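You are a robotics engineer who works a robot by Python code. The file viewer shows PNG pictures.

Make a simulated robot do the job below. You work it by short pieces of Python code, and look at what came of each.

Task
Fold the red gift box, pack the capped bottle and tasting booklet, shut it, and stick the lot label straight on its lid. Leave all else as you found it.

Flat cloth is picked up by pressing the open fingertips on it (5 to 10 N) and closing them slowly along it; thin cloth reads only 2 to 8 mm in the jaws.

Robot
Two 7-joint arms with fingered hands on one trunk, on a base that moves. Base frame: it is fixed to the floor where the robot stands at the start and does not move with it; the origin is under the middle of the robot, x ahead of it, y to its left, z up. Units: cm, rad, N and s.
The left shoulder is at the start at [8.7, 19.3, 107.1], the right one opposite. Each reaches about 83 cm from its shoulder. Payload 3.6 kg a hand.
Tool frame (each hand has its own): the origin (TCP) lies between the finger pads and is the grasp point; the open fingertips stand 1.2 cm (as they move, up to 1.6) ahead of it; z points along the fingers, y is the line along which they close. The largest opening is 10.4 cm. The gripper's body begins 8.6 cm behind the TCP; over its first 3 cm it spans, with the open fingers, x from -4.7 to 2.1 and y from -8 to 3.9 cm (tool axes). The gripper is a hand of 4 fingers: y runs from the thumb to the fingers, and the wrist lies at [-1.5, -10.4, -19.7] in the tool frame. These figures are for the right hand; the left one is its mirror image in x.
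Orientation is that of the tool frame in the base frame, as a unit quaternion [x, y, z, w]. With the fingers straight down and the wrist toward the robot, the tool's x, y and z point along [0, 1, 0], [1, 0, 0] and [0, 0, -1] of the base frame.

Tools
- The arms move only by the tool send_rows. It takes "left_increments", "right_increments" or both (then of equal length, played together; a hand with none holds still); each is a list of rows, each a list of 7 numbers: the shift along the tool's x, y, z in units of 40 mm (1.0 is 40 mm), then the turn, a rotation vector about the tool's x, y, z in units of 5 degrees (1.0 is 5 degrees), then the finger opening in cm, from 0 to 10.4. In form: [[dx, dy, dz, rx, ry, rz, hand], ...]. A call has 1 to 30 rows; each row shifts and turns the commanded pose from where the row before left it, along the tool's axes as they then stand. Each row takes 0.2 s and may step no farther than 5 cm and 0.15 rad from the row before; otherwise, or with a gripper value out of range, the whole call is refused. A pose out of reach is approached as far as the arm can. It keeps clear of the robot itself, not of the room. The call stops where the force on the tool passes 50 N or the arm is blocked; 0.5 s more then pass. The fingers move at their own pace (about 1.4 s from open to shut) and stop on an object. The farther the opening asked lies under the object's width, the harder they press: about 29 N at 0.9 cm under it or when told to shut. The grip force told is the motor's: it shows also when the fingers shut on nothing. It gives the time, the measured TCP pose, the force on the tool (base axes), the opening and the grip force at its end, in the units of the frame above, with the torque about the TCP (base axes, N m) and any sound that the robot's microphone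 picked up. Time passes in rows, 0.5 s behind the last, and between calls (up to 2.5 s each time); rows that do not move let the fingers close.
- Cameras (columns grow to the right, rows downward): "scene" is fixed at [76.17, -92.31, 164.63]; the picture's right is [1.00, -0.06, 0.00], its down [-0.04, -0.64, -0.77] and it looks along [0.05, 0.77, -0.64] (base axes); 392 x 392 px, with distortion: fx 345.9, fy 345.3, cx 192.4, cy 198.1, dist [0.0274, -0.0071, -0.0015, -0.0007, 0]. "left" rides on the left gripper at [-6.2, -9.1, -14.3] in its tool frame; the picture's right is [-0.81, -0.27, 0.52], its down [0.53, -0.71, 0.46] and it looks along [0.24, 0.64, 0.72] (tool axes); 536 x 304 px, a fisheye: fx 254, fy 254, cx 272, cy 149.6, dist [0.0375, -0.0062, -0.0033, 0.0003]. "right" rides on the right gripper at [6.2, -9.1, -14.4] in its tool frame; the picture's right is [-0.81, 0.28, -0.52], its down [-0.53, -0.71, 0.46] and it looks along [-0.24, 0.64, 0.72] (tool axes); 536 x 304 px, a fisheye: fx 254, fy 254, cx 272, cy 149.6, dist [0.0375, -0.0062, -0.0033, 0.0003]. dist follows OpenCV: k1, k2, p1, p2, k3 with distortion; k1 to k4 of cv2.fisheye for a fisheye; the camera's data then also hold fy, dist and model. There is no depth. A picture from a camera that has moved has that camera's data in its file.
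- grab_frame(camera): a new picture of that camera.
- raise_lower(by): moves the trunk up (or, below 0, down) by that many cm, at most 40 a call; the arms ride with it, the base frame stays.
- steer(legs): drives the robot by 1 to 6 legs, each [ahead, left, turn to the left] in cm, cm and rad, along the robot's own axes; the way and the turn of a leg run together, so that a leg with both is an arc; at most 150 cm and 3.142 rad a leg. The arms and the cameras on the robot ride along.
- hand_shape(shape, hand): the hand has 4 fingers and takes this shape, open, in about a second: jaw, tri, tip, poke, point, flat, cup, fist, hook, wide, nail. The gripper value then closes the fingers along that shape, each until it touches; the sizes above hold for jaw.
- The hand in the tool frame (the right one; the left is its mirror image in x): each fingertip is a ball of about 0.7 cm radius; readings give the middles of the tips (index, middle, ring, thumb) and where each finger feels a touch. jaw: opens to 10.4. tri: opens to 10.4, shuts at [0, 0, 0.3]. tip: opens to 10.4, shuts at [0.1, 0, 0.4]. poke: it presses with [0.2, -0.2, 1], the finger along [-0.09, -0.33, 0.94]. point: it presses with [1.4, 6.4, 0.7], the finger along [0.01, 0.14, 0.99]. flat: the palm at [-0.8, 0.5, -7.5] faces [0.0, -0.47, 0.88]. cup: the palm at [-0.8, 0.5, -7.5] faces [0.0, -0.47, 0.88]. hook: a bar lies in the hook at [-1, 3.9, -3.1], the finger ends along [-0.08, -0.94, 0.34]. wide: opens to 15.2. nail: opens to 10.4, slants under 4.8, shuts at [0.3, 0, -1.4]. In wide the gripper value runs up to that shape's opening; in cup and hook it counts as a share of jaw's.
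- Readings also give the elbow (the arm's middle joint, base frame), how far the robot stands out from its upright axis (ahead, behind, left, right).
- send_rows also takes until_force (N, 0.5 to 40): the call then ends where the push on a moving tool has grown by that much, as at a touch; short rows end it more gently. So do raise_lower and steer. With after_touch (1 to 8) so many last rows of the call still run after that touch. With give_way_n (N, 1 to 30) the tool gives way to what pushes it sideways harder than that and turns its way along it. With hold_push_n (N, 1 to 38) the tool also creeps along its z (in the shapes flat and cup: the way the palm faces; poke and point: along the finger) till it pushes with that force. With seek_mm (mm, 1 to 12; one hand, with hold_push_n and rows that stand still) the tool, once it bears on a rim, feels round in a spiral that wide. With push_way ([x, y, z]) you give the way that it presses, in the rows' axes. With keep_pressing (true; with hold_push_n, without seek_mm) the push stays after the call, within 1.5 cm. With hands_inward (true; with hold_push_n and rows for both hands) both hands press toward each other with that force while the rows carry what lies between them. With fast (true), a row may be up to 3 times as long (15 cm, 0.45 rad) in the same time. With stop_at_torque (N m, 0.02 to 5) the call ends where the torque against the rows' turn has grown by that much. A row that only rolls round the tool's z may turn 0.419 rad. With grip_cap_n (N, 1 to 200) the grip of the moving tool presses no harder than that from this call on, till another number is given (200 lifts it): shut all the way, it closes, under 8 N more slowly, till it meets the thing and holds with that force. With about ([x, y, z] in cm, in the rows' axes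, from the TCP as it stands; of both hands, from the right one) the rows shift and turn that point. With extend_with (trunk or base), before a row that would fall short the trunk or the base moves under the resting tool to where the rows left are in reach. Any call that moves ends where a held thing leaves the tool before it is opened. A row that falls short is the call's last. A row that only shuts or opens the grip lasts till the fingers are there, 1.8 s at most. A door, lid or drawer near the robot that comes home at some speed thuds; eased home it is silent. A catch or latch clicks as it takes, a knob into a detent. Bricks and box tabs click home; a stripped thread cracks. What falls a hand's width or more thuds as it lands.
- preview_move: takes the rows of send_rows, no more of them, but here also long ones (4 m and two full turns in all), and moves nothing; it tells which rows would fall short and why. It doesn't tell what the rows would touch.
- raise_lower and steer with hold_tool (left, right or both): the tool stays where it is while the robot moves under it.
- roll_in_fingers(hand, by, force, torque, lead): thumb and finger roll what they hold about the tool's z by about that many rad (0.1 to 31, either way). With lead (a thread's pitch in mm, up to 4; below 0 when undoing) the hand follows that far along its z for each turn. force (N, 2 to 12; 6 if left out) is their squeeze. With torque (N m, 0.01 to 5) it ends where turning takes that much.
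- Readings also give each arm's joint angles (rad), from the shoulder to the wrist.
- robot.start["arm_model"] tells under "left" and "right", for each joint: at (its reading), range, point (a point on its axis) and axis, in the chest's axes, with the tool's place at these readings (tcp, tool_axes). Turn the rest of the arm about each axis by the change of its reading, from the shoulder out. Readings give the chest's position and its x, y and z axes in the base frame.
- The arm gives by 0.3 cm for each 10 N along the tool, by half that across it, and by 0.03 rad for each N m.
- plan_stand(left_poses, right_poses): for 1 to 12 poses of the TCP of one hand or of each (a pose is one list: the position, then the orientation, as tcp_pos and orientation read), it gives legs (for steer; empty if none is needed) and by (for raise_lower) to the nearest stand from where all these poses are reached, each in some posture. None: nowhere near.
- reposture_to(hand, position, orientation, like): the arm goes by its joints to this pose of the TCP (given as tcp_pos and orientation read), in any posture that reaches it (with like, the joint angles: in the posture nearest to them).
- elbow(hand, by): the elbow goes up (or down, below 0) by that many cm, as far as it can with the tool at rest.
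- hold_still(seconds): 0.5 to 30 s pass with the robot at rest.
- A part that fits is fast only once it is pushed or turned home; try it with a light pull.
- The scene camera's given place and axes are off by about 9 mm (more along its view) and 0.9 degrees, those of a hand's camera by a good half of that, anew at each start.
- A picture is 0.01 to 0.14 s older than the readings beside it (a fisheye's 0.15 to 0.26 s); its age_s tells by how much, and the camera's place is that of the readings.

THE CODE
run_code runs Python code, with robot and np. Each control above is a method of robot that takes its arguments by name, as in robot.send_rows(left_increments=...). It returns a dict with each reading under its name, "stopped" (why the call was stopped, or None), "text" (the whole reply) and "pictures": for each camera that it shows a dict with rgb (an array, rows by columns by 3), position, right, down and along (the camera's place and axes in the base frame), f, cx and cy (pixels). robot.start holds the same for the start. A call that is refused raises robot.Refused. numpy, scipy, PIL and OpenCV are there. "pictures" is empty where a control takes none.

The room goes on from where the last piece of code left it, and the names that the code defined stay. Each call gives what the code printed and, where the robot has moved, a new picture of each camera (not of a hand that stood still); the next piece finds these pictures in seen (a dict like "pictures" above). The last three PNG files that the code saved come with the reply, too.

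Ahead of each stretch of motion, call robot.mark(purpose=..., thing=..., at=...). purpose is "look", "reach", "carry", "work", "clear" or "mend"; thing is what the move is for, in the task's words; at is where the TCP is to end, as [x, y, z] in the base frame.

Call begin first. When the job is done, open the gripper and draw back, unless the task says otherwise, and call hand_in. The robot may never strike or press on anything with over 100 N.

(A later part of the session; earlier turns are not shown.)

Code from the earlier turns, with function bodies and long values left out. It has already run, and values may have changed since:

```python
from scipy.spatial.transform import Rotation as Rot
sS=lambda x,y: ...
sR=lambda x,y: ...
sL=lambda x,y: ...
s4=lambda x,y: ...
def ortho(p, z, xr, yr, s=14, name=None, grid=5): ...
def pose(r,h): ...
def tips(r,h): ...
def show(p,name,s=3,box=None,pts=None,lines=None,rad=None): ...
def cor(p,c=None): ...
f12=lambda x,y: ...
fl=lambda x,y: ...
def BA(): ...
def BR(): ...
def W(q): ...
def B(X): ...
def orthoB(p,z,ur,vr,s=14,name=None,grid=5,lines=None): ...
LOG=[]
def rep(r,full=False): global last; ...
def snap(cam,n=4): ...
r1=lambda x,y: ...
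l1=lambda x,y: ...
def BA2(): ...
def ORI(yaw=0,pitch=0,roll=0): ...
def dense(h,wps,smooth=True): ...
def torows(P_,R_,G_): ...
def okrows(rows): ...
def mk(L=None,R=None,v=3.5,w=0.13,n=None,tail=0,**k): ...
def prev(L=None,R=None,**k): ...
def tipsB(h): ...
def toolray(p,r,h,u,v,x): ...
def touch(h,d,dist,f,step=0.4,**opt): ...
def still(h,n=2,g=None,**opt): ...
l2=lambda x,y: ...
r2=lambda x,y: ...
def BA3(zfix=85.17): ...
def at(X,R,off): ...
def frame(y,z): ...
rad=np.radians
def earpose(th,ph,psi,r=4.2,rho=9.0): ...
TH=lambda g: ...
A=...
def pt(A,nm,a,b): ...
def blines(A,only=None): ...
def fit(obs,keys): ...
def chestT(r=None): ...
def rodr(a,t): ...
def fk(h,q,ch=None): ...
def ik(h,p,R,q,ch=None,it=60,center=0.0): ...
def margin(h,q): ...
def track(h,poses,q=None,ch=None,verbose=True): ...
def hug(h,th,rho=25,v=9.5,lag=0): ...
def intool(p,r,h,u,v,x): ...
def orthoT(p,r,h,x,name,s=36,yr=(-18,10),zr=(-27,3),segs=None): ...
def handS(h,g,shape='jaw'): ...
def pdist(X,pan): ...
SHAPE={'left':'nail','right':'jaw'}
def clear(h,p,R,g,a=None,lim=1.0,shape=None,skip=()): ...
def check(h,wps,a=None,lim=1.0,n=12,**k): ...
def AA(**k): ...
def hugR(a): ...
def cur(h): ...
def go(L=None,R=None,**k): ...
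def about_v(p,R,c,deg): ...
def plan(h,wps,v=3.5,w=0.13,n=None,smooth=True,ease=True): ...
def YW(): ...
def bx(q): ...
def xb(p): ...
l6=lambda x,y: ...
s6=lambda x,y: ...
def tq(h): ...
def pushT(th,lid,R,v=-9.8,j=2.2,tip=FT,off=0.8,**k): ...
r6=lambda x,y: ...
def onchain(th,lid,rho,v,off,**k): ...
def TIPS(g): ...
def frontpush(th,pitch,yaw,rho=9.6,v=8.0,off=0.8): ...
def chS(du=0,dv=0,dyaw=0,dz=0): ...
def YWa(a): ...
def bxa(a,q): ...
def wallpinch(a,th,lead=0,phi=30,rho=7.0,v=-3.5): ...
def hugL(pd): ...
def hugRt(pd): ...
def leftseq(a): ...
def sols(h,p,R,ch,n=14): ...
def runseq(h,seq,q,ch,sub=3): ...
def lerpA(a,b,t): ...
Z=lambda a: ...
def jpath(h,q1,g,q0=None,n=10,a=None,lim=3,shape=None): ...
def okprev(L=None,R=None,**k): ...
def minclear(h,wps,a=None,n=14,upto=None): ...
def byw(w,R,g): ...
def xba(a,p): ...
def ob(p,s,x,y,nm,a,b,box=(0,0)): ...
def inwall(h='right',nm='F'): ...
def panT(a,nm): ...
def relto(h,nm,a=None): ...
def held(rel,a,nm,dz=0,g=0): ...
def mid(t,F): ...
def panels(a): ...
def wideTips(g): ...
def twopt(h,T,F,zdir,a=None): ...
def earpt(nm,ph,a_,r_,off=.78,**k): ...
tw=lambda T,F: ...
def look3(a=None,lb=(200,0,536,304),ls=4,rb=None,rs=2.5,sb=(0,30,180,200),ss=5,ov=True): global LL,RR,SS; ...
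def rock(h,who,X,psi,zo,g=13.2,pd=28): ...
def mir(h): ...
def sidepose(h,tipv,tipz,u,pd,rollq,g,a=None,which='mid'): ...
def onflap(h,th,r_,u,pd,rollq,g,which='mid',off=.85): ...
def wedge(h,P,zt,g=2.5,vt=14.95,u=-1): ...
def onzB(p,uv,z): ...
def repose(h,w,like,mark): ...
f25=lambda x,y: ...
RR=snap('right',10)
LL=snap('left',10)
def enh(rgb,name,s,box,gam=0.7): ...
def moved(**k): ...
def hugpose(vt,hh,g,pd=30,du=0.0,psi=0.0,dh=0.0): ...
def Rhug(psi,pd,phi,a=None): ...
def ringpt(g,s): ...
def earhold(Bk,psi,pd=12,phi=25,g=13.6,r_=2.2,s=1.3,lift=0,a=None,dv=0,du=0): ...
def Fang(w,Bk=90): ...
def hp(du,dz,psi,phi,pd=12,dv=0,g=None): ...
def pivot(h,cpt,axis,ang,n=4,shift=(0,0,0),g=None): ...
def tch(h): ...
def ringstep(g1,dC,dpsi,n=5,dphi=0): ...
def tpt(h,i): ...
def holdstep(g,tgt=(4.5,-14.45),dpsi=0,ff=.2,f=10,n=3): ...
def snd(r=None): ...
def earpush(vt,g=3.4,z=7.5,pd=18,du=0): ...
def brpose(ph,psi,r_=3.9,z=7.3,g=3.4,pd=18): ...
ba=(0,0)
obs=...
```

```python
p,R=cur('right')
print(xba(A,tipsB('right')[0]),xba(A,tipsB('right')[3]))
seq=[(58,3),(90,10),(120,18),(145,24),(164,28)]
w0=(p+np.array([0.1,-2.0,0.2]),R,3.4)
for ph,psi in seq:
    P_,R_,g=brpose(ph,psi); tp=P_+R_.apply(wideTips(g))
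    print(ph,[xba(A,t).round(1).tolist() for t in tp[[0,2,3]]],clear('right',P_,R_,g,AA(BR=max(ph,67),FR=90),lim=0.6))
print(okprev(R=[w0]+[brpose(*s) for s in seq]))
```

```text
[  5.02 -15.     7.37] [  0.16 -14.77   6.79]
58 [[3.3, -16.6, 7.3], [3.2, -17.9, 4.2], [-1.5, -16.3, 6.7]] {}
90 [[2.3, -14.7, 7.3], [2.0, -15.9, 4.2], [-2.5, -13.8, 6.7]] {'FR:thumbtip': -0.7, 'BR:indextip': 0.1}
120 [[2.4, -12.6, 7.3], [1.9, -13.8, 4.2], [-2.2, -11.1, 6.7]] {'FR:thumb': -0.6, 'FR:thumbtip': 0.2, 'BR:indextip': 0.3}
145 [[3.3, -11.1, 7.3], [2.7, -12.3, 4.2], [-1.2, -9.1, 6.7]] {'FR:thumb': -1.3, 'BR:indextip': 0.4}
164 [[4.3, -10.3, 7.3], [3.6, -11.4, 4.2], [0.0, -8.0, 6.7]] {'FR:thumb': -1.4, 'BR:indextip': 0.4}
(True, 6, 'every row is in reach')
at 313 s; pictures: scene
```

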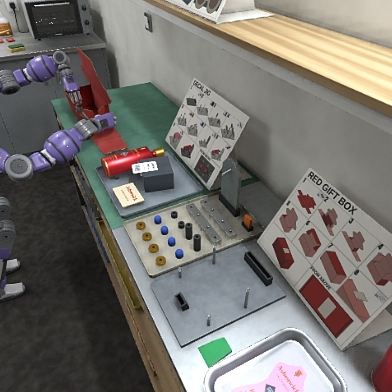

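```python
r=go(R=[w0,brpose(58,3)],v=2.5,mark=('reach','back right ear of the box','R'),until_force=5)
if not r['stopped']:
    r=go(R=[brpose(*s) for s in [(75,6),(90,10),(120,18),(145,24),(164,28)]],v=1.2,mark=('work','fold the back right ear in','R'),until_force=6)
print([xba(A,t).round(1).tolist() for t in tipsB('right')]); print(tch('right'))
look3(AA(BR=160,FR=130),lb=None,ls=2.5)
```

```text
t 314.9 stopped: None
left B [-8.05 18.9  88.24] z [ 0.01  0.   -1.  ] y [ 0.02 -1.   -0.  ] F [-0.55  0.48 18.  ] w 0.82 g 18.3 q [1.833, 0.487, -0.688, 0.923, 1.497, -1.71, -1.218]
right B [ -2.85 -11.63  92.07] z [ 0.1   0.95 -0.3 ] y [ 0.99 -0.11  0.  ] F [ 0.5  -0.35  0.2 ] w 3.43 g 0.1 q [1.365, 0.613, -0.52, 1.386, 1.588, -0.723, 0.628]
  | left_still pressing with: 18
  | left_touch: [[-0.52, 0.41, 0.24], [1.1, 0.54, 0.26], [2.78, 0.51, -0.01], [0.05, -0.45, 0.22]]
  | right_touch: [-, -, -, [0.41, -2.9, 0.86]]
  | right joints allow a turn about the tool's z of: [1.745, -1.047]
  | stops so far: 1, the hardest at 55 N
t 318.7 stopped: None
left B [-8.03 18.74 88.13] z [ 0.01  0.   -1.  ] y [ 0.02 -1.   -0.  ] F [-1.17  3.64 16.6 ] w 0.9 g 18.9 q [1.827, 0.489, -0.686, 0.925, 1.497, -1.705, -1.218]
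right B [-2.15 -4.51 91.94] z [ 0.49  0.82 -0.3 ] y [ 0.86 -0.51  0.01] F [-0.48 -2.43  0.4 ] w 3.43 g 0.0 q [1.196, 0.347, -0.482, 1.724, 0.319, -0.775, 1.648]
  | left_still pressing with: 18
  | left_touch: [[-0.6, 0.48, 0.31], [1.12, 0.54, 0.18], [2.75, 0.46, -0.02], [0.12, -0.46, 0.26]]
  | right_touch: [[1.06, 2.52, 1.23], -, -, [0.2, -5.15, -4.96]]
  | right joints allow a turn about the tool's z of: [2.793, -2.443]
  | stops so far: 1, the hardest at 55 N
[[3.9, -10.4, 7.3], [3.8, -10.9, 5.6], [3.5, -11.7, 4.2], [-0.4, -8.1, 6.6]]
right touch [ 4.62 -9.69  7.43]
right touch [ -5.13 -11.09   8.41]
[[3.93, -10.37, 7.27], [3.83, -10.89, 5.59], [3.45, -11.69, 4.22], [-0.44, -8.14, 6.56]]
None
at 319 s; pictures: scene, right, r9.png, l9.png, s9.png
```

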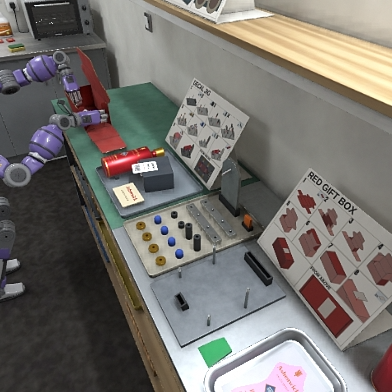

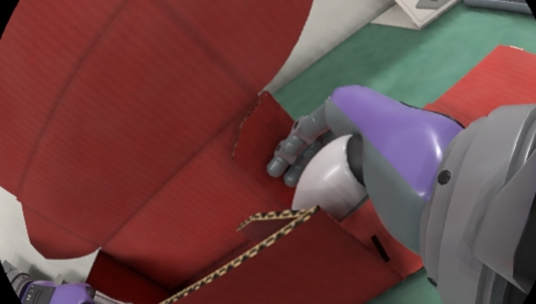

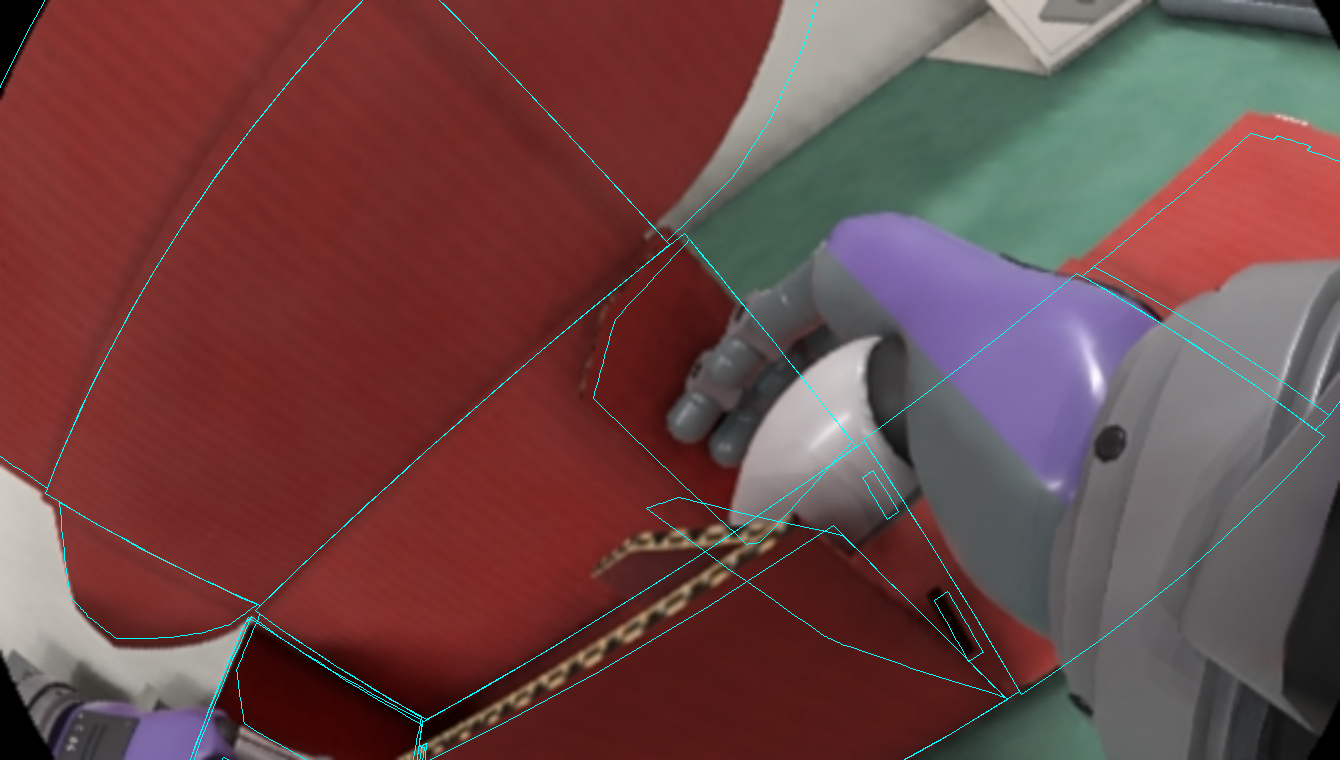

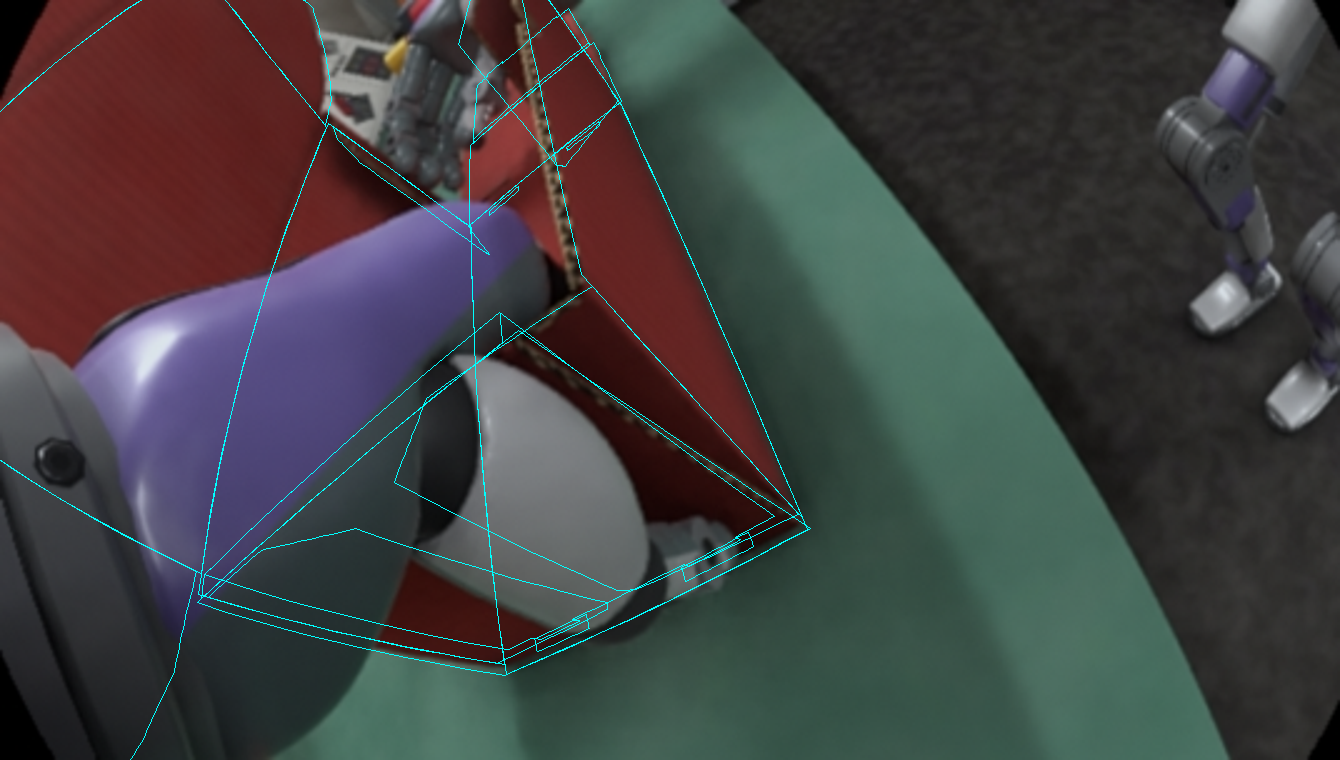

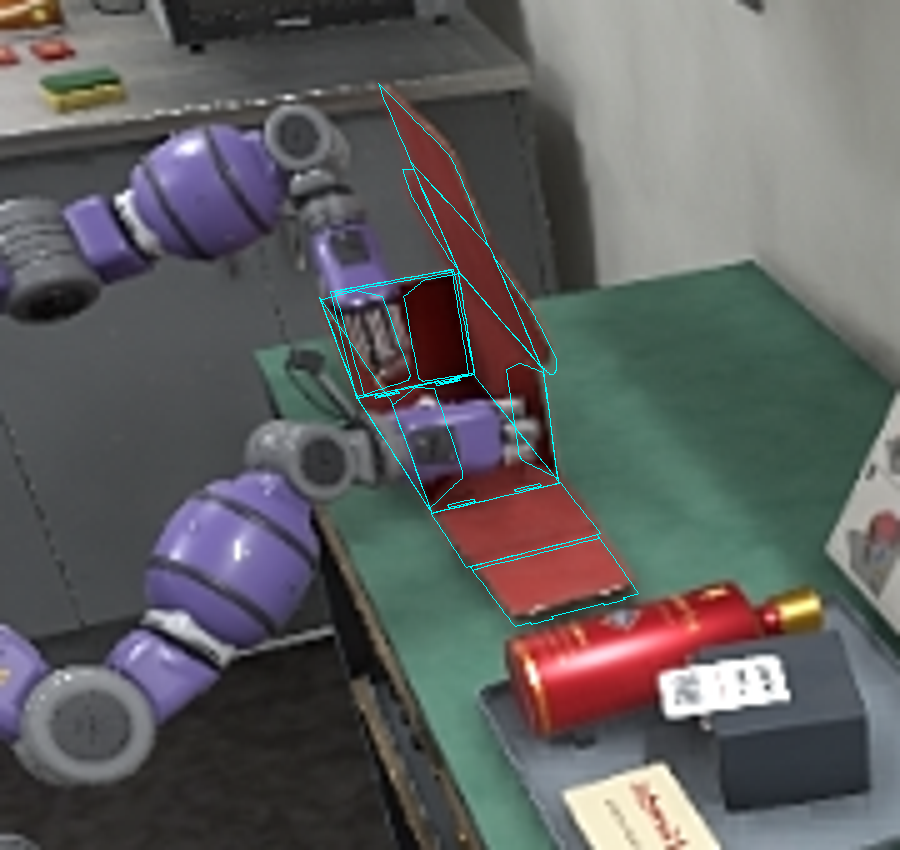

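```python
print(len(LOG))
for i,r in enumerate(LOG):
    if 'left_tcp_pos' in r and r.get('time_s',0)>120 and r.get('time_s',0)<312:
        p,R=pose(r,'left'); Rb=(BR().inv()*R).as_matrix()
        print(i,r['time_s'],B(p).round(1),'z',Rb[:,2].round(2),'y',Rb[:,1].round(2),'w',r['left_width'],'F',BR().inv().apply(r['left_force']).round(1),(r['stopped'] or '')[:20])
```

```text
109
35 130.1 [-0.4 31.2 86.4] z [ 0.  0. -1.] y [-0.01 -1.   -0.  ] w 7.52 F [-2.9  1.5 17.8] 
36 131.7 [-1.4 34.3 95.4] z [ 0.    0.01 -1.  ] y [-0.01 -1.   -0.01] w 9.11 F [-0.2 -0.9 -0.1] 
37 133.6 [-21.5  34.4  95.4] z [ 0.    0.01 -1.  ] y [-0.01 -1.   -0.01] w 9.11 F [-0.1 -0.4  0.4] 
38 134.5 [-21.5  34.5  95.4] z [ 0.    0.01 -1.  ] y [-0.01 -1.   -0.01] w 15.12 F [ 0.4 -0.6 -0.1] 
39 139.4 [-16.7  33.9  95.3] z [ 0.32 -0.81 -0.5 ] y [ 0.93  0.38 -0.  ] w 15.17 F [ 0.4 -0.8  0. ] 
40 140.9 [-16.7  33.9  95.3] z [ 0.32 -0.81 -0.5 ] y [ 0.93  0.38 -0.  ] w 15.17 F [0.1 0.4 0.1] 
41 142.5 [-16.7  33.9  95.3] z [ 0.32 -0.81 -0.5 ] y [ 0.93  0.38 -0.  ] w 15.17 F [0.2 0.7 0.1] 
42 145.9 [-16.8  34.   95.3] z [ 0.32 -0.81 -0.5 ] y [ 0.93  0.38 -0.  ] w 15.17 F [-0.1 -1.5 -0.3] 
43 148.2 [-16.7  33.9  95.3] z [ 0.32 -0.81 -0.5 ] y [ 0.93  0.37 -0.  ] w 15.17 F [0.6 0.3 0.1] 
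44 151.8 [-16.7  33.9  95.3] z [ 0.32 -0.81 -0.5 ] y [ 0.93  0.38 -0.  ] w 15.17 F [ 0.8  0.4 -0.1] 
45 153.4 [-16.7  33.9  95.3] z [ 0.32 -0.81 -0.5 ] y [ 0.93  0.38 -0.  ] w 15.17 F [ 0.8 -0.8  0.2] 
46 154.8 [-16.8  33.9  95.3] z [ 0.32 -0.81 -0.5 ] y [ 0.93  0.37 -0.  ] w 15.17 F [-0.3  0.1 -1.3] 
47 158.7 [-10.5  21.9  88.9] z [ 0.38 -0.8  -0.47] y [0.91 0.41 0.04] w 13.65 F [-1.1  2.5  0.8] 
48 159.4 [-10.6  22.   88.8] z [ 0.38 -0.8  -0.47] y [0.91 0.42 0.04] w 13.19 F [0.  1.4 0.5] 
49 161.7 [-12.6  18.8  88.6] z [-0.09 -0.88 -0.46] y [ 0.99 -0.12  0.03] w 13.06 F [-2.5  1.9  1.3] 
50 164.8 [-5.2 19.7 88.8] z [ 0.51 -0.72 -0.47] y [0.82 0.57 0.01] w 13.18 F [0.9 1.5 0.1] 
51 168.1 [-14.3  30.6  91.5] z [ 0.36 -0.85 -0.39] y [0.92 0.39 0.  ] w 6.21 F [-0.4 -0.  -0.1] 
52 170.9 [-22.5  42.5  91.5] z [ 0.36 -0.9  -0.24] y [0.93 0.37 0.  ] w 6.22 F [0.  0.5 0.6] 
53 173.0 [-21.2  37.8  82.6] z [ 0.37 -0.92 -0.14] y [0.93 0.37 0.  ] w 0.5 F [ 0.4 -0.4  0.1] 
54 175.3 [-16.3  30.5  96.1] z [ 0.35 -0.9  -0.26] y [0.92 0.29 0.25] w 1.61 F [-0.1  0.4 -0.5] 
55 178.6 [-11.2  19.4  97.1] z [ 0.32 -0.81 -0.5 ] y [ 0.18 -0.46  0.87] w 2.47 F [-0.6  2.6  1.4] 
56 181.3 [-10.4  17.2  95.6] z [ 0.12 -0.28 -0.95] y [ 0.35 -0.89  0.31] w 3.3 F [-0.3 -2.2 12.5] 
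57 182.5 [-10.6  18.6  95. ] z [ 0.1  -0.25 -0.96] y [ 0.36 -0.89  0.27] w 3.14 F [ 1.4 -3.2  3.2] 
58 184.1 [-10.4  18.1  93.2] z [ 0.06 -0.15 -0.99] y [ 0.36 -0.92  0.16] w 3.24 F [ 0.2 -2.8  3.7] 
59 185.8 [-10.2  17.7  90.2] z [ 0.   -0.02 -1.  ] y [ 0.37 -0.93  0.02] w 3.27 F [ 1.9 -3.5  8.1] 
60 188.0 [-10.7  18.3  90. ] z [-0.   -0.01 -1.  ] y [ 0.36 -0.93  0.  ] w 2.64 F [-0.4 -9.8  5.7] 
61 189.5 [-10.6  18.8  90. ] z [-0.  0. -1.] y [ 0.37 -0.93 -0.  ] w 2.57 F [ 1.2 -3.2  5.6] 
62 191.1 [-10.6  18.8  90. ] z [-0.  0. -1.] y [ 0.37 -0.93 -0.  ] w 2.55 F [ 1.3 -3.5  7.2] 
63 192.0 [-10.6  18.8  90. ] z [-0.  0. -1.] y [ 0.37 -0.93 -0.  ] w 2.55 F [ 2.4 -3.4  6.7] 
64 195.3 [-10.5  18.8  90. ] z [-0. -0. -1.] y [ 0.01 -1.    0.  ] w 2.4 F [-2.3  0.8  4.3] 
65 196.7 [-10.6  18.9  89.9] z [ 0.   -0.01 -1.  ] y [ 0.   -1.    0.01] w 2.42 F [ 1.1  4.  21.5] 
66 200.0 [-10.6  18.8  89.8] z [ 0.   -0.01 -1.  ] y [ 0.   -1.    0.01] w 2.42 F [ 1.9  5.2 20.6] 
67 203.1 [-10.6  18.8  89.8] z [ 0.   -0.01 -1.  ] y [ 0.   -1.    0.01] w 2.42 F [ 0.8  4.7 21. ] 
68 206.7 [-10.8  18.7  89.9] z [ 0.   -0.01 -1.  ] y [-0.   -1.    0.01] w 2.41 F [-2.6  5.2 20.6] 
69 208.7 [-10.8  18.7  89.9] z [ 0.   -0.01 -1.  ] y [-0.01 -1.    0.01] w 2.41 F [-3.1  3.3 21.5] 
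70 210.2 [-10.8  18.7  89.9] z [ 0.   -0.01 -1.  ] y [-0.01 -1.    0.01] w 2.41 F [-1.9  2.6 21.1] 
71 211.8 [-10.8  18.7  89.9] z [ 0.   -0.01 -1.  ] y [-0.   -1.    0.01] w 2.41 F [-1.8  3.8 20.5] stopped in row 6 (ri
72 213.3 [-10.8  18.7  89.9] z [ 0.   -0.01 -1.  ] y [-0.   -1.    0.01] w 2.39 F [-1.9  4.  20.1] stopped in row 4 (ri
73 214.3 [-10.7  18.3  89.1] z [-0. -0. -1.] y [ 0. -1.  0.] w 3.73 F [-0.2  2.4  1.7] 
74 216.8 [-10.7  18.4  89. ] z [-0. -0. -1.] y [ 0. -1.  0.] w 3.19 F [ 0.2  0.7 -0.1] stopped in row 7 (ri
75 219.0 [-10.7  18.4  89. ] z [-0. -0. -1.] y [ 0. -1.  0.] w 3.21 F [-0.2 -0.7  1.1] 
76 221.4 [-10.7  18.4  89.1] z [-0.01 -0.   -1.  ] y [ 0. -1.  0.] w 3.26 F [-0.   2.8  0.7] 
77 223.6 [-10.2  17.7  89.6] z [ 0.03 -0.17 -0.99] y [ 0.15 -0.97  0.17] w 5.55 F [-1.7  5.3  0.2] 
78 225.9 [-10.2  17.7  89.6] z [ 0.03 -0.17 -0.99] y [ 0.15 -0.97  0.17] w 5.38 F [-2.   5.1 -0.4] 
79 228.5 [-10.   16.9  90.4] z [ 0.05 -0.27 -0.96] y [ 0.15 -0.95  0.27] w 7.68 F [-0.1  2.7 -0.4] 
80 230.4 [-10.   16.6  90.5] z [ 0.04 -0.27 -0.96] y [ 0.14 -0.95  0.27] w 7.65 F [0.5 0.1 0.7] stopped in row 7 (le
81 232.6 [-10.   16.6  90.5] z [ 0.04 -0.27 -0.96] y [ 0.14 -0.95  0.27] w 7.66 F [0.  0.  0.4] 
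82 234.5 [-10.   16.6  90.5] z [ 0.04 -0.27 -0.96] y [ 0.14 -0.95  0.27] w 7.66 F [-0.4 -0.9 -0.6] 
83 237.7 [-10.2  16.6  90.5] z [ 0.04 -0.27 -0.96] y [ 0.14 -0.95  0.28] w 7.68 F [ 1.1 -0.3 -0.1] 
84 239.6 [-9.9 17.  90.6] z [ 0.04 -0.27 -0.96] y [ 0.14 -0.95  0.28] w 7.73 F [ 3.9 12.4  1.4] 
85 241.7 [-10.1  16.8  90.6] z [ 0.04 -0.27 -0.96] y [ 0.14 -0.95  0.27] w 7.49 F [-0.7  1.6 -0.5] 
86 243.8 [-10.1  16.8  90.6] z [ 0.04 -0.27 -0.96] y [ 0.14 -0.95  0.27] w 7.85 F [1.1 1.7 0.3] 
87 246.5 [-10.1  16.7  90.6] z [ 0.04 -0.27 -0.96] y [ 0.14 -0.95  0.28] w 7.58 F [-0.7  0.6  0.1] 
88 248.0 [-9.2 17.6 90.3] z [ 0.01 -0.19 -0.98] y [ 0.06 -0.98  0.19] w 3.81 F [0.8 0.8 1.3] stopped in row 5 (ri
89 251.5 [-9.2 18.  90. ] z [ 0.   -0.01 -1.  ] y [ 0.07 -1.    0.01] w 1.89 F [ 0.4 -1.3  4.7] 
90 253.7 [-9.2 18.  90. ] z [ 0.   -0.01 -1.  ] y [ 0.07 -1.    0.01] w 1.88 F [-0.1 -1.9  5.3] 
91 254.9 [-9.3 18.  90. ] z [ 0.   -0.01 -1.  ] y [ 0.07 -1.    0.01] w 1.81 F [-0.6 -2.   4.9] 
92 257.2 [-9.2 17.6 90.3] z [ 0.01 -0.09 -1.  ] y [ 0.06 -0.99  0.09] w 3.7 F [ 1.  -0.7  0.2] 
93 259.1 [-9.3 17.6 90.4] z [ 0.01 -0.09 -1.  ] y [ 0.06 -0.99  0.09] w 3.7 F [ 0.3 -0.  -0.2] 
94 261.6 [-9.3 17.6 90.4] z [ 0.01 -0.09 -1.  ] y [ 0.06 -0.99  0.09] w 3.75 F [ 0.5 -1.  -0.6] stopped in row 10 (r
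95 263.1 [-9.2 17.6 90.4] z [ 0.01 -0.09 -1.  ] y [ 0.06 -0.99  0.09] w 3.75 F [0.1 0.  0.9] 
96 285.3 [-9.3 17.6 90.4] z [ 0.01 -0.09 -1.  ] y [ 0.06 -0.99  0.09] w 3.75 F [-0.4 -0.8  1.2] 
97 292.0 [-9.3 17.6 90.4] z [ 0.01 -0.09 -1.  ] y [ 0.06 -0.99  0.09] w 3.75 F [-0.1  0.6  0.3] 
98 293.9 [-9.4 17.6 90.4] z [ 0.01 -0.09 -1.  ] y [ 0.06 -0.99  0.09] w 3.6 F [-0.2 -1.  -0.4] 
99 296.7 [-8.2 19.  89.7] z [-0. -0. -1.] y [ 0.02 -1.    0.  ] w 1.23 F [-1.3  1.9  0.9] 
100 298.8 [-8.2 19.  88.3] z [ 0.01 -0.   -1.  ] y [ 0.02 -1.    0.  ] w 1.2 F [ 1.3  1.7 24. ] 
101 299.8 [-8.2 19.  88.4] z [ 0.01  0.   -1.  ] y [ 0.02 -1.   -0.  ] w 1.11 F [-0.7  1.   3.7] stopped in row 3 (ri
102 302.9 [-8.  18.9 88.4] z [ 0.01  0.   -1.  ] y [ 0.02 -1.   -0.  ] w 1.15 F [-0.3  0.   4.6] 
103 307.0 [-8.1 19.1 88.3] z [ 0.01  0.   -1.  ] y [ 0.02 -1.   -0.  ] w 1.14 F [0.5 1.8 4.5] 
104 309.0 [-8.1 19.  88.4] z [ 0.01  0.   -1.  ] y [ 0.02 -1.   -0.  ] w 1.14 F [ 0.  -0.4  3.8] 
105 309.9 [-8.1 18.9 88.3] z [ 0.01  0.   -1.  ] y [ 0.02 -1.   -0.  ] w 0.73 F [-0.6  2.7 18. ]
at 319 s; pictures: none, as the robot has not moved
```

```python
def obst(h,p,R,g,shape=None,lim=2.5,bottle=True):
    nm,X,r_=handS(h,g,shape or SHAPE[h]); X=np.array(p)+R.apply(X); out={}
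    def boxd(lo,hi): return np.linalg.norm(np.maximum(0,np.maximum(np.array(lo)-X,X-np.array(hi))),axis=1)-r_
    D={'tray':boxd([-18,-75,85],[16,-42,86.6]),'disp':boxd([-7,-67,85],[10,-54.5,93.5])}
    if bottle:
        rr=np.hypot(X[:,1]+48.4,X[:,2]-89)-4.3; du=np.maximum(-15.2-X[:,0],X[:,0]-9.5); D['bottle']=np.hypot(np.maximum(rr,0),np.maximum(du,0))-r_
    for k,d in D.items():
        i=d.argmin()
        if d[i]<lim: out[k+':'+nm[i]]=round(float(d[i]),1)
    return out
def yawpose(wp,psi,cpt=(0.3,0,.4),sgn=-1):
    p,R,g=wp[:3]; C=p+R.apply(cpt); Rn=Rot.from_euler('z',sgn*psi,degrees=True)*R; return (at(C,Rn,cpt),Rn,g)
def tilted(al,**k): return AA(roll=-al,dz=14.2*np.sin(rad(al)),dv=A['dv']+14.2*(1-np.cos(rad(al))),**k)
aT=tilted(12,oR=-7,sR=-1.5,iR=-1.5,FR=90,BR=90)
pre=yawpose(onflap('right',17,20,-9.8,12,0,0.5),30); und=yawpose(onflap('right',17,20,-2.5,12,0,0.5),30)
for w in (pre,und): print(w[0],clear('right',*w,aT,lim=2),obst('right',*w))
ret=[brpose(145,24),brpose(120,18),brpose(90,12),brpose(55,12)]
mid=(bxa(A,[-4,-25,7.3]),yawpose(onflap('right',17,20,-5,15,0,0.5),22)[1],2.0)
check('right',ret+[mid,pre],AA(FR=90,BR=90),lim=.8,n=16)
print(okprev(R=ret+[mid,pre]))
```

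```text
[-14.05 -28.62  89.97] {'table:ringtip': 1.6} {}
[ -6.75 -28.67  89.97] {'iR:indextip': 0.5, 'iR:index': 0.5, 'iR:thumb': 1.0, 'iR:thumbtip': 1.3, 'table:ringtip': 1.6} {}
0 [-2.15 -4.51 91.94] err 0.0 mar 0.74 {'FR:thumb': -1.2, 'BR:indextip': -0.9, 'BR:index': -0.9, 'BR:middletip': -0.6, 'BR:ringtip': -0.6, 'BR:ring': 0.2, 'BR:middle': 0.7}
1 [-3.12 -5.49 91.99] err 0.0 mar 0.78 {'FR:thumb': -1.1, 'BR:indextip': -0.8, 'BR:middletip': -0.6, 'BR:ringtip': -0.5, 'BR:index': 0.0}
2 [-3.83 -6.64 91.99] err 0.0 mar 0.79 {'FR:thumb': -0.8, 'FR:thumbtip': 0.8, 'BR:indextip': -0.6, 'BR:middletip': -0.6, 'BR:ringtip': -0.5}
3 [-4.02 -8.06 91.99] err 0.0 mar 0.83 {'FR:thumb': -0.8, 'FR:thumbtip': -0.7, 'BR:middletip': -0.6, 'BR:indextip': -0.5, 'BR:ringtip': 0.3}
4 [-4.01 -9.69 91.99] err 0.0 mar 0.89 {'FR:thumbtip': -0.6, 'BR:indextip': 0.4}
5 [ -2.91 -11.35  91.99] err 0.0 mar 0.96 {}
6 [ -3.18 -12.99  92.03] err 0.0 mar 0.94 {}
7 [ -4.04 -14.63  92.14] err 0.0 mar 0.90 {}
8 [ -5.23 -16.26  92.28] err 0.0 mar 0.84 {}
9 [ -6.54 -17.87  92.4 ] err 0.0 mar 0.78 {}
10 [ -7.75 -19.46  92.47] err 0.0 mar 0.74 {}
11 [ -8.78 -21.03  92.41] err 0.0 mar 0.70 {}
12 [ -9.81 -22.58  92.17] err 0.0 mar 0.67 {}
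13 [-10.85 -24.12  91.78] err 0.0 mar 0.65 {}
14 [-11.91 -25.63  91.26] err 0.0 mar 0.63 {}
15 [-12.97 -27.14  90.65] err 0.0 mar 0.62 {}
16 [-14.05 -28.62  89.97] err 0.0 mar 0.61 {}
(True, 11, 'every row is in reach')
at 319 s; pictures: scene
```

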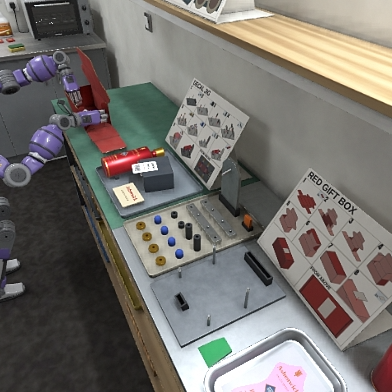

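```python
pre=yawpose(onflap('right',15,20,-9.8,12,0,0.5),30)
r=go(R=[(*w,1.3) for w in ret]+[mid,pre],v=3,mark=('reach','right side flap of the box','R'))
look3(AA(FR=88,BR=88),lb=None,ls=2.5)
```

```text
t 322.8 stopped: None
left B [-8.01 18.7  88.11] z [ 0.02  0.   -1.  ] y [ 0.02 -1.   -0.  ] F [-0.86  2.17 17.1 ] w 0.89 g 19.9 q [1.829, 0.489, -0.688, 0.927, 1.496, -1.707, -1.218]
right B [-13.94 -28.6   89.11] z [ 0.5   0.84 -0.21] y [ 0.86 -0.51 -0.  ] F [0.17 0.36 0.3 ] w 0.58 g 0.1 q [0.585, 1.211, -0.227, 1.894, 1.204, -0.075, 1.391]
  | left_still pressing with: 18
  | left_touch: [[-0.6, 0.41, 0.32], [1.05, 0.44, 0.18], [2.72, 0.52, -0.06], [0.1, -0.5, 0.21]]
  | right joints allow a turn about the tool's z of: [2.793, -5.76]
  | stops so far: 1, the hardest at 55 N
at 323 s; pictures: scene, right, r9.png, l9.png, s9.png
```

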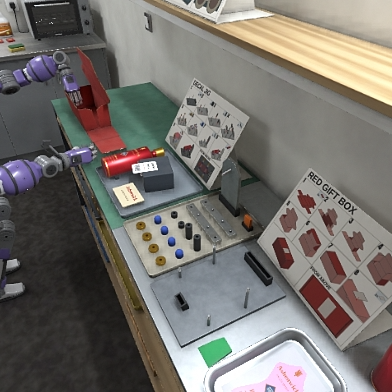

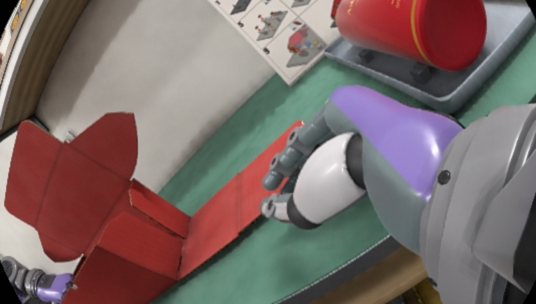

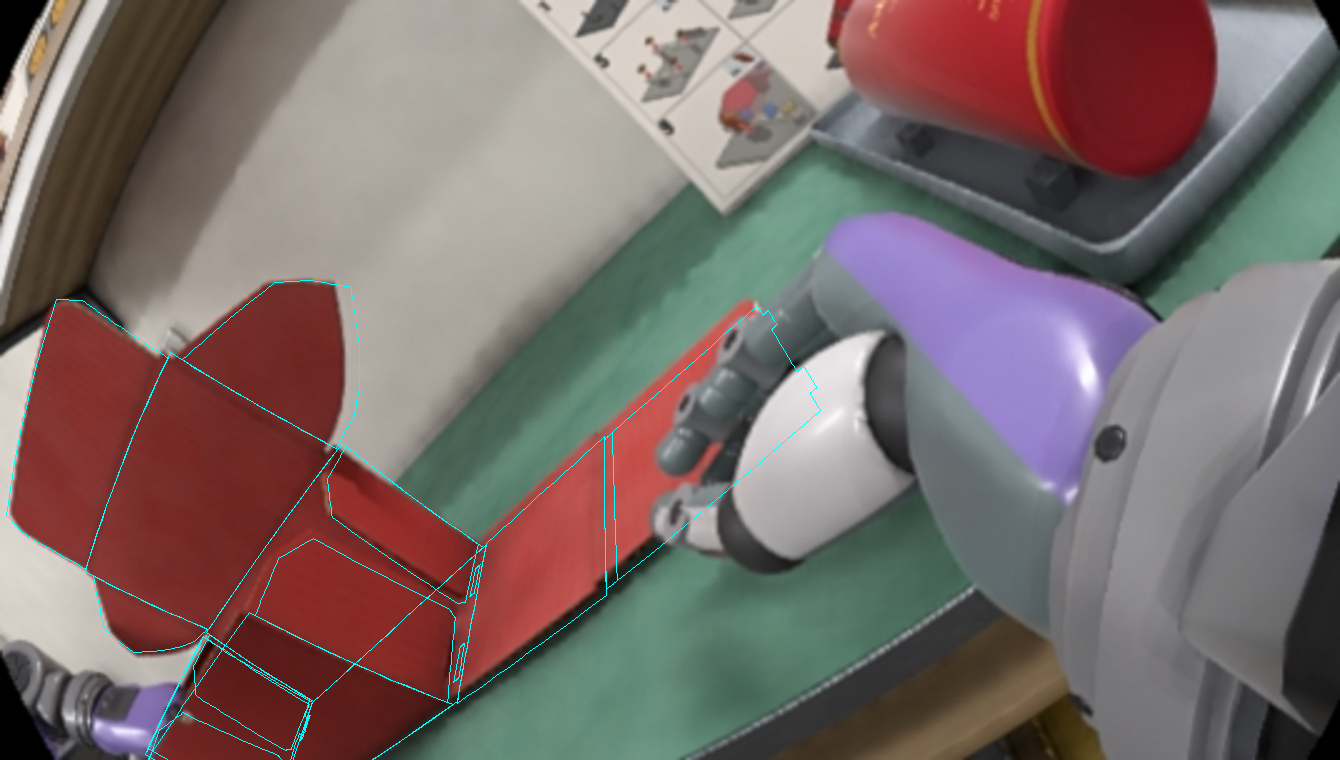

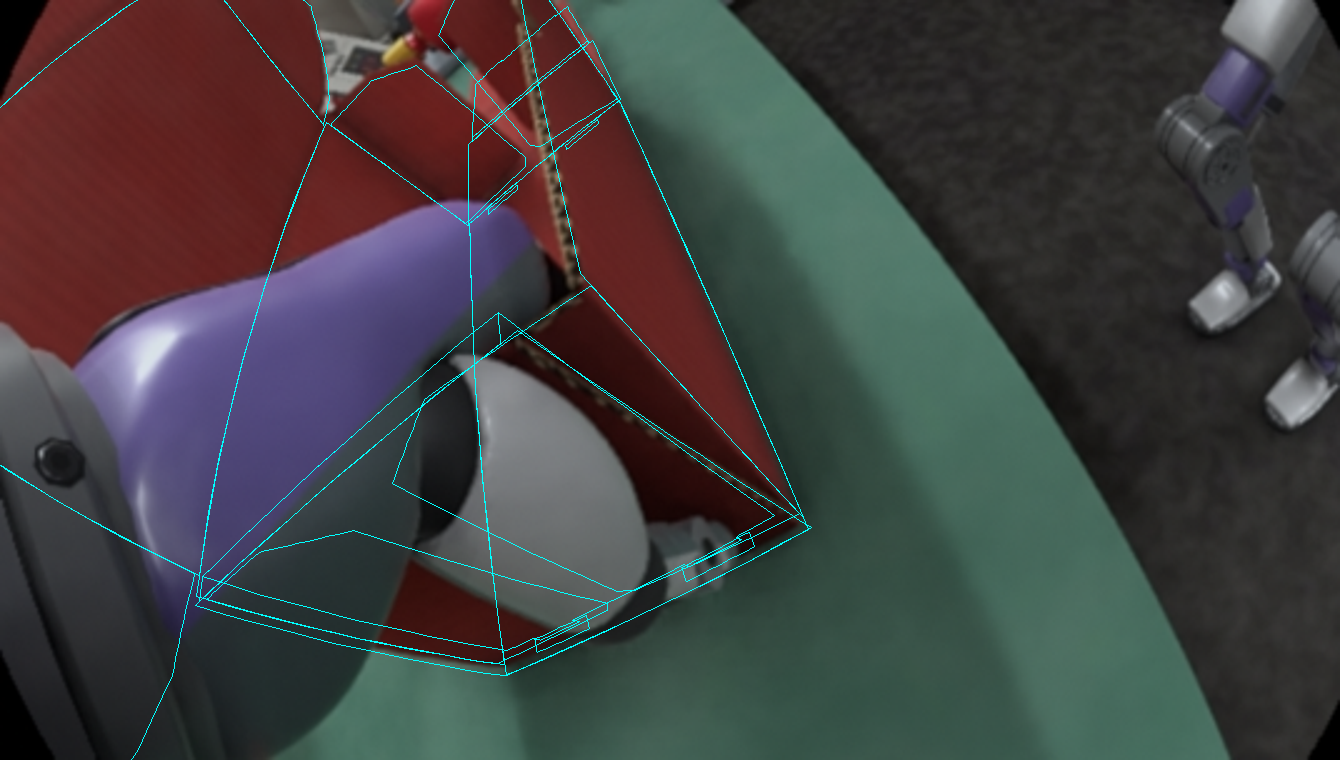

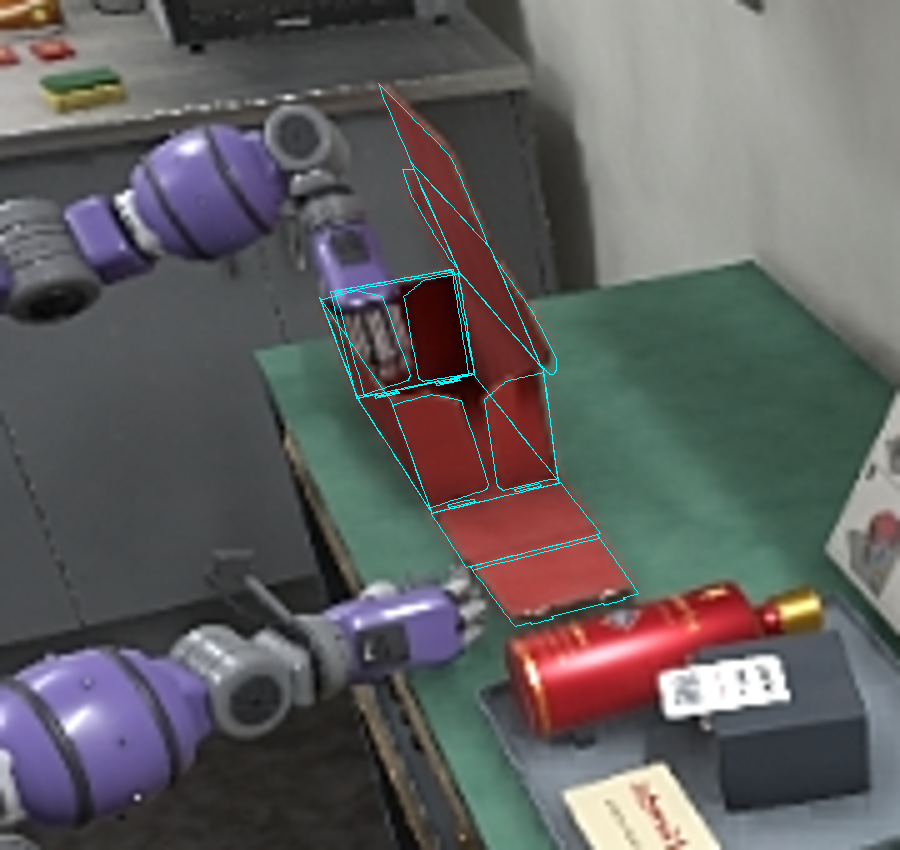

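```python
p,R=cur('left'); piv=bxa(A,[-4.3,14.3,-.15]); cpt=R.inv().apply(piv-p); print(cpt)
wl=pivot('left',cpt,[1,0,0],-11,n=4)
print(okprev(L=wl))
r=go(L=[(*w,1.5) for w in wl],hold_push_n=16,keep_pressing=True,mark=('work','tip the box to lift the right side flap'))
look3(tilted(12,oR=-7,sR=-1.5,iR=-1.5,FR=88,BR=88),lb=None,ls=2.5)
```

```text
[ 0.06 -0.83  3.09]
(True, 2, 'every row is in reach')
t 324.7 stopped: None
left B [-8.03 19.6  88.26] z [ 0.02 -0.19 -0.98] y [ 0.01 -0.98  0.19] F [-0.76  1.68 16.5 ] w 0.91 g 18.8 q [1.792, 0.501, -0.588, 0.826, 1.607, -1.707, -1.328]
right B [-13.94 -28.56  89.12] z [ 0.5   0.84 -0.21] y [ 0.86 -0.51 -0.  ] F [-0.89 -0.25 -0.7 ] w 0.58 g 0.0 q [0.585, 1.211, -0.227, 1.894, 1.204, -0.075, 1.391]
  | left_still pressing with: 16
  | left_touch: [[-0.63, 0.56, 0.33], [1.12, 0.47, 0.23], [2.65, 0.45, 0.01], [0.02, -0.55, 0.26]]
  | left joints allow a turn about the tool's z of: [0.175, -3.84]
  | stops so far: 1, the hardest at 55 N
at 325 s; pictures: scene, left, r9.png, l9.png, s9.png
```

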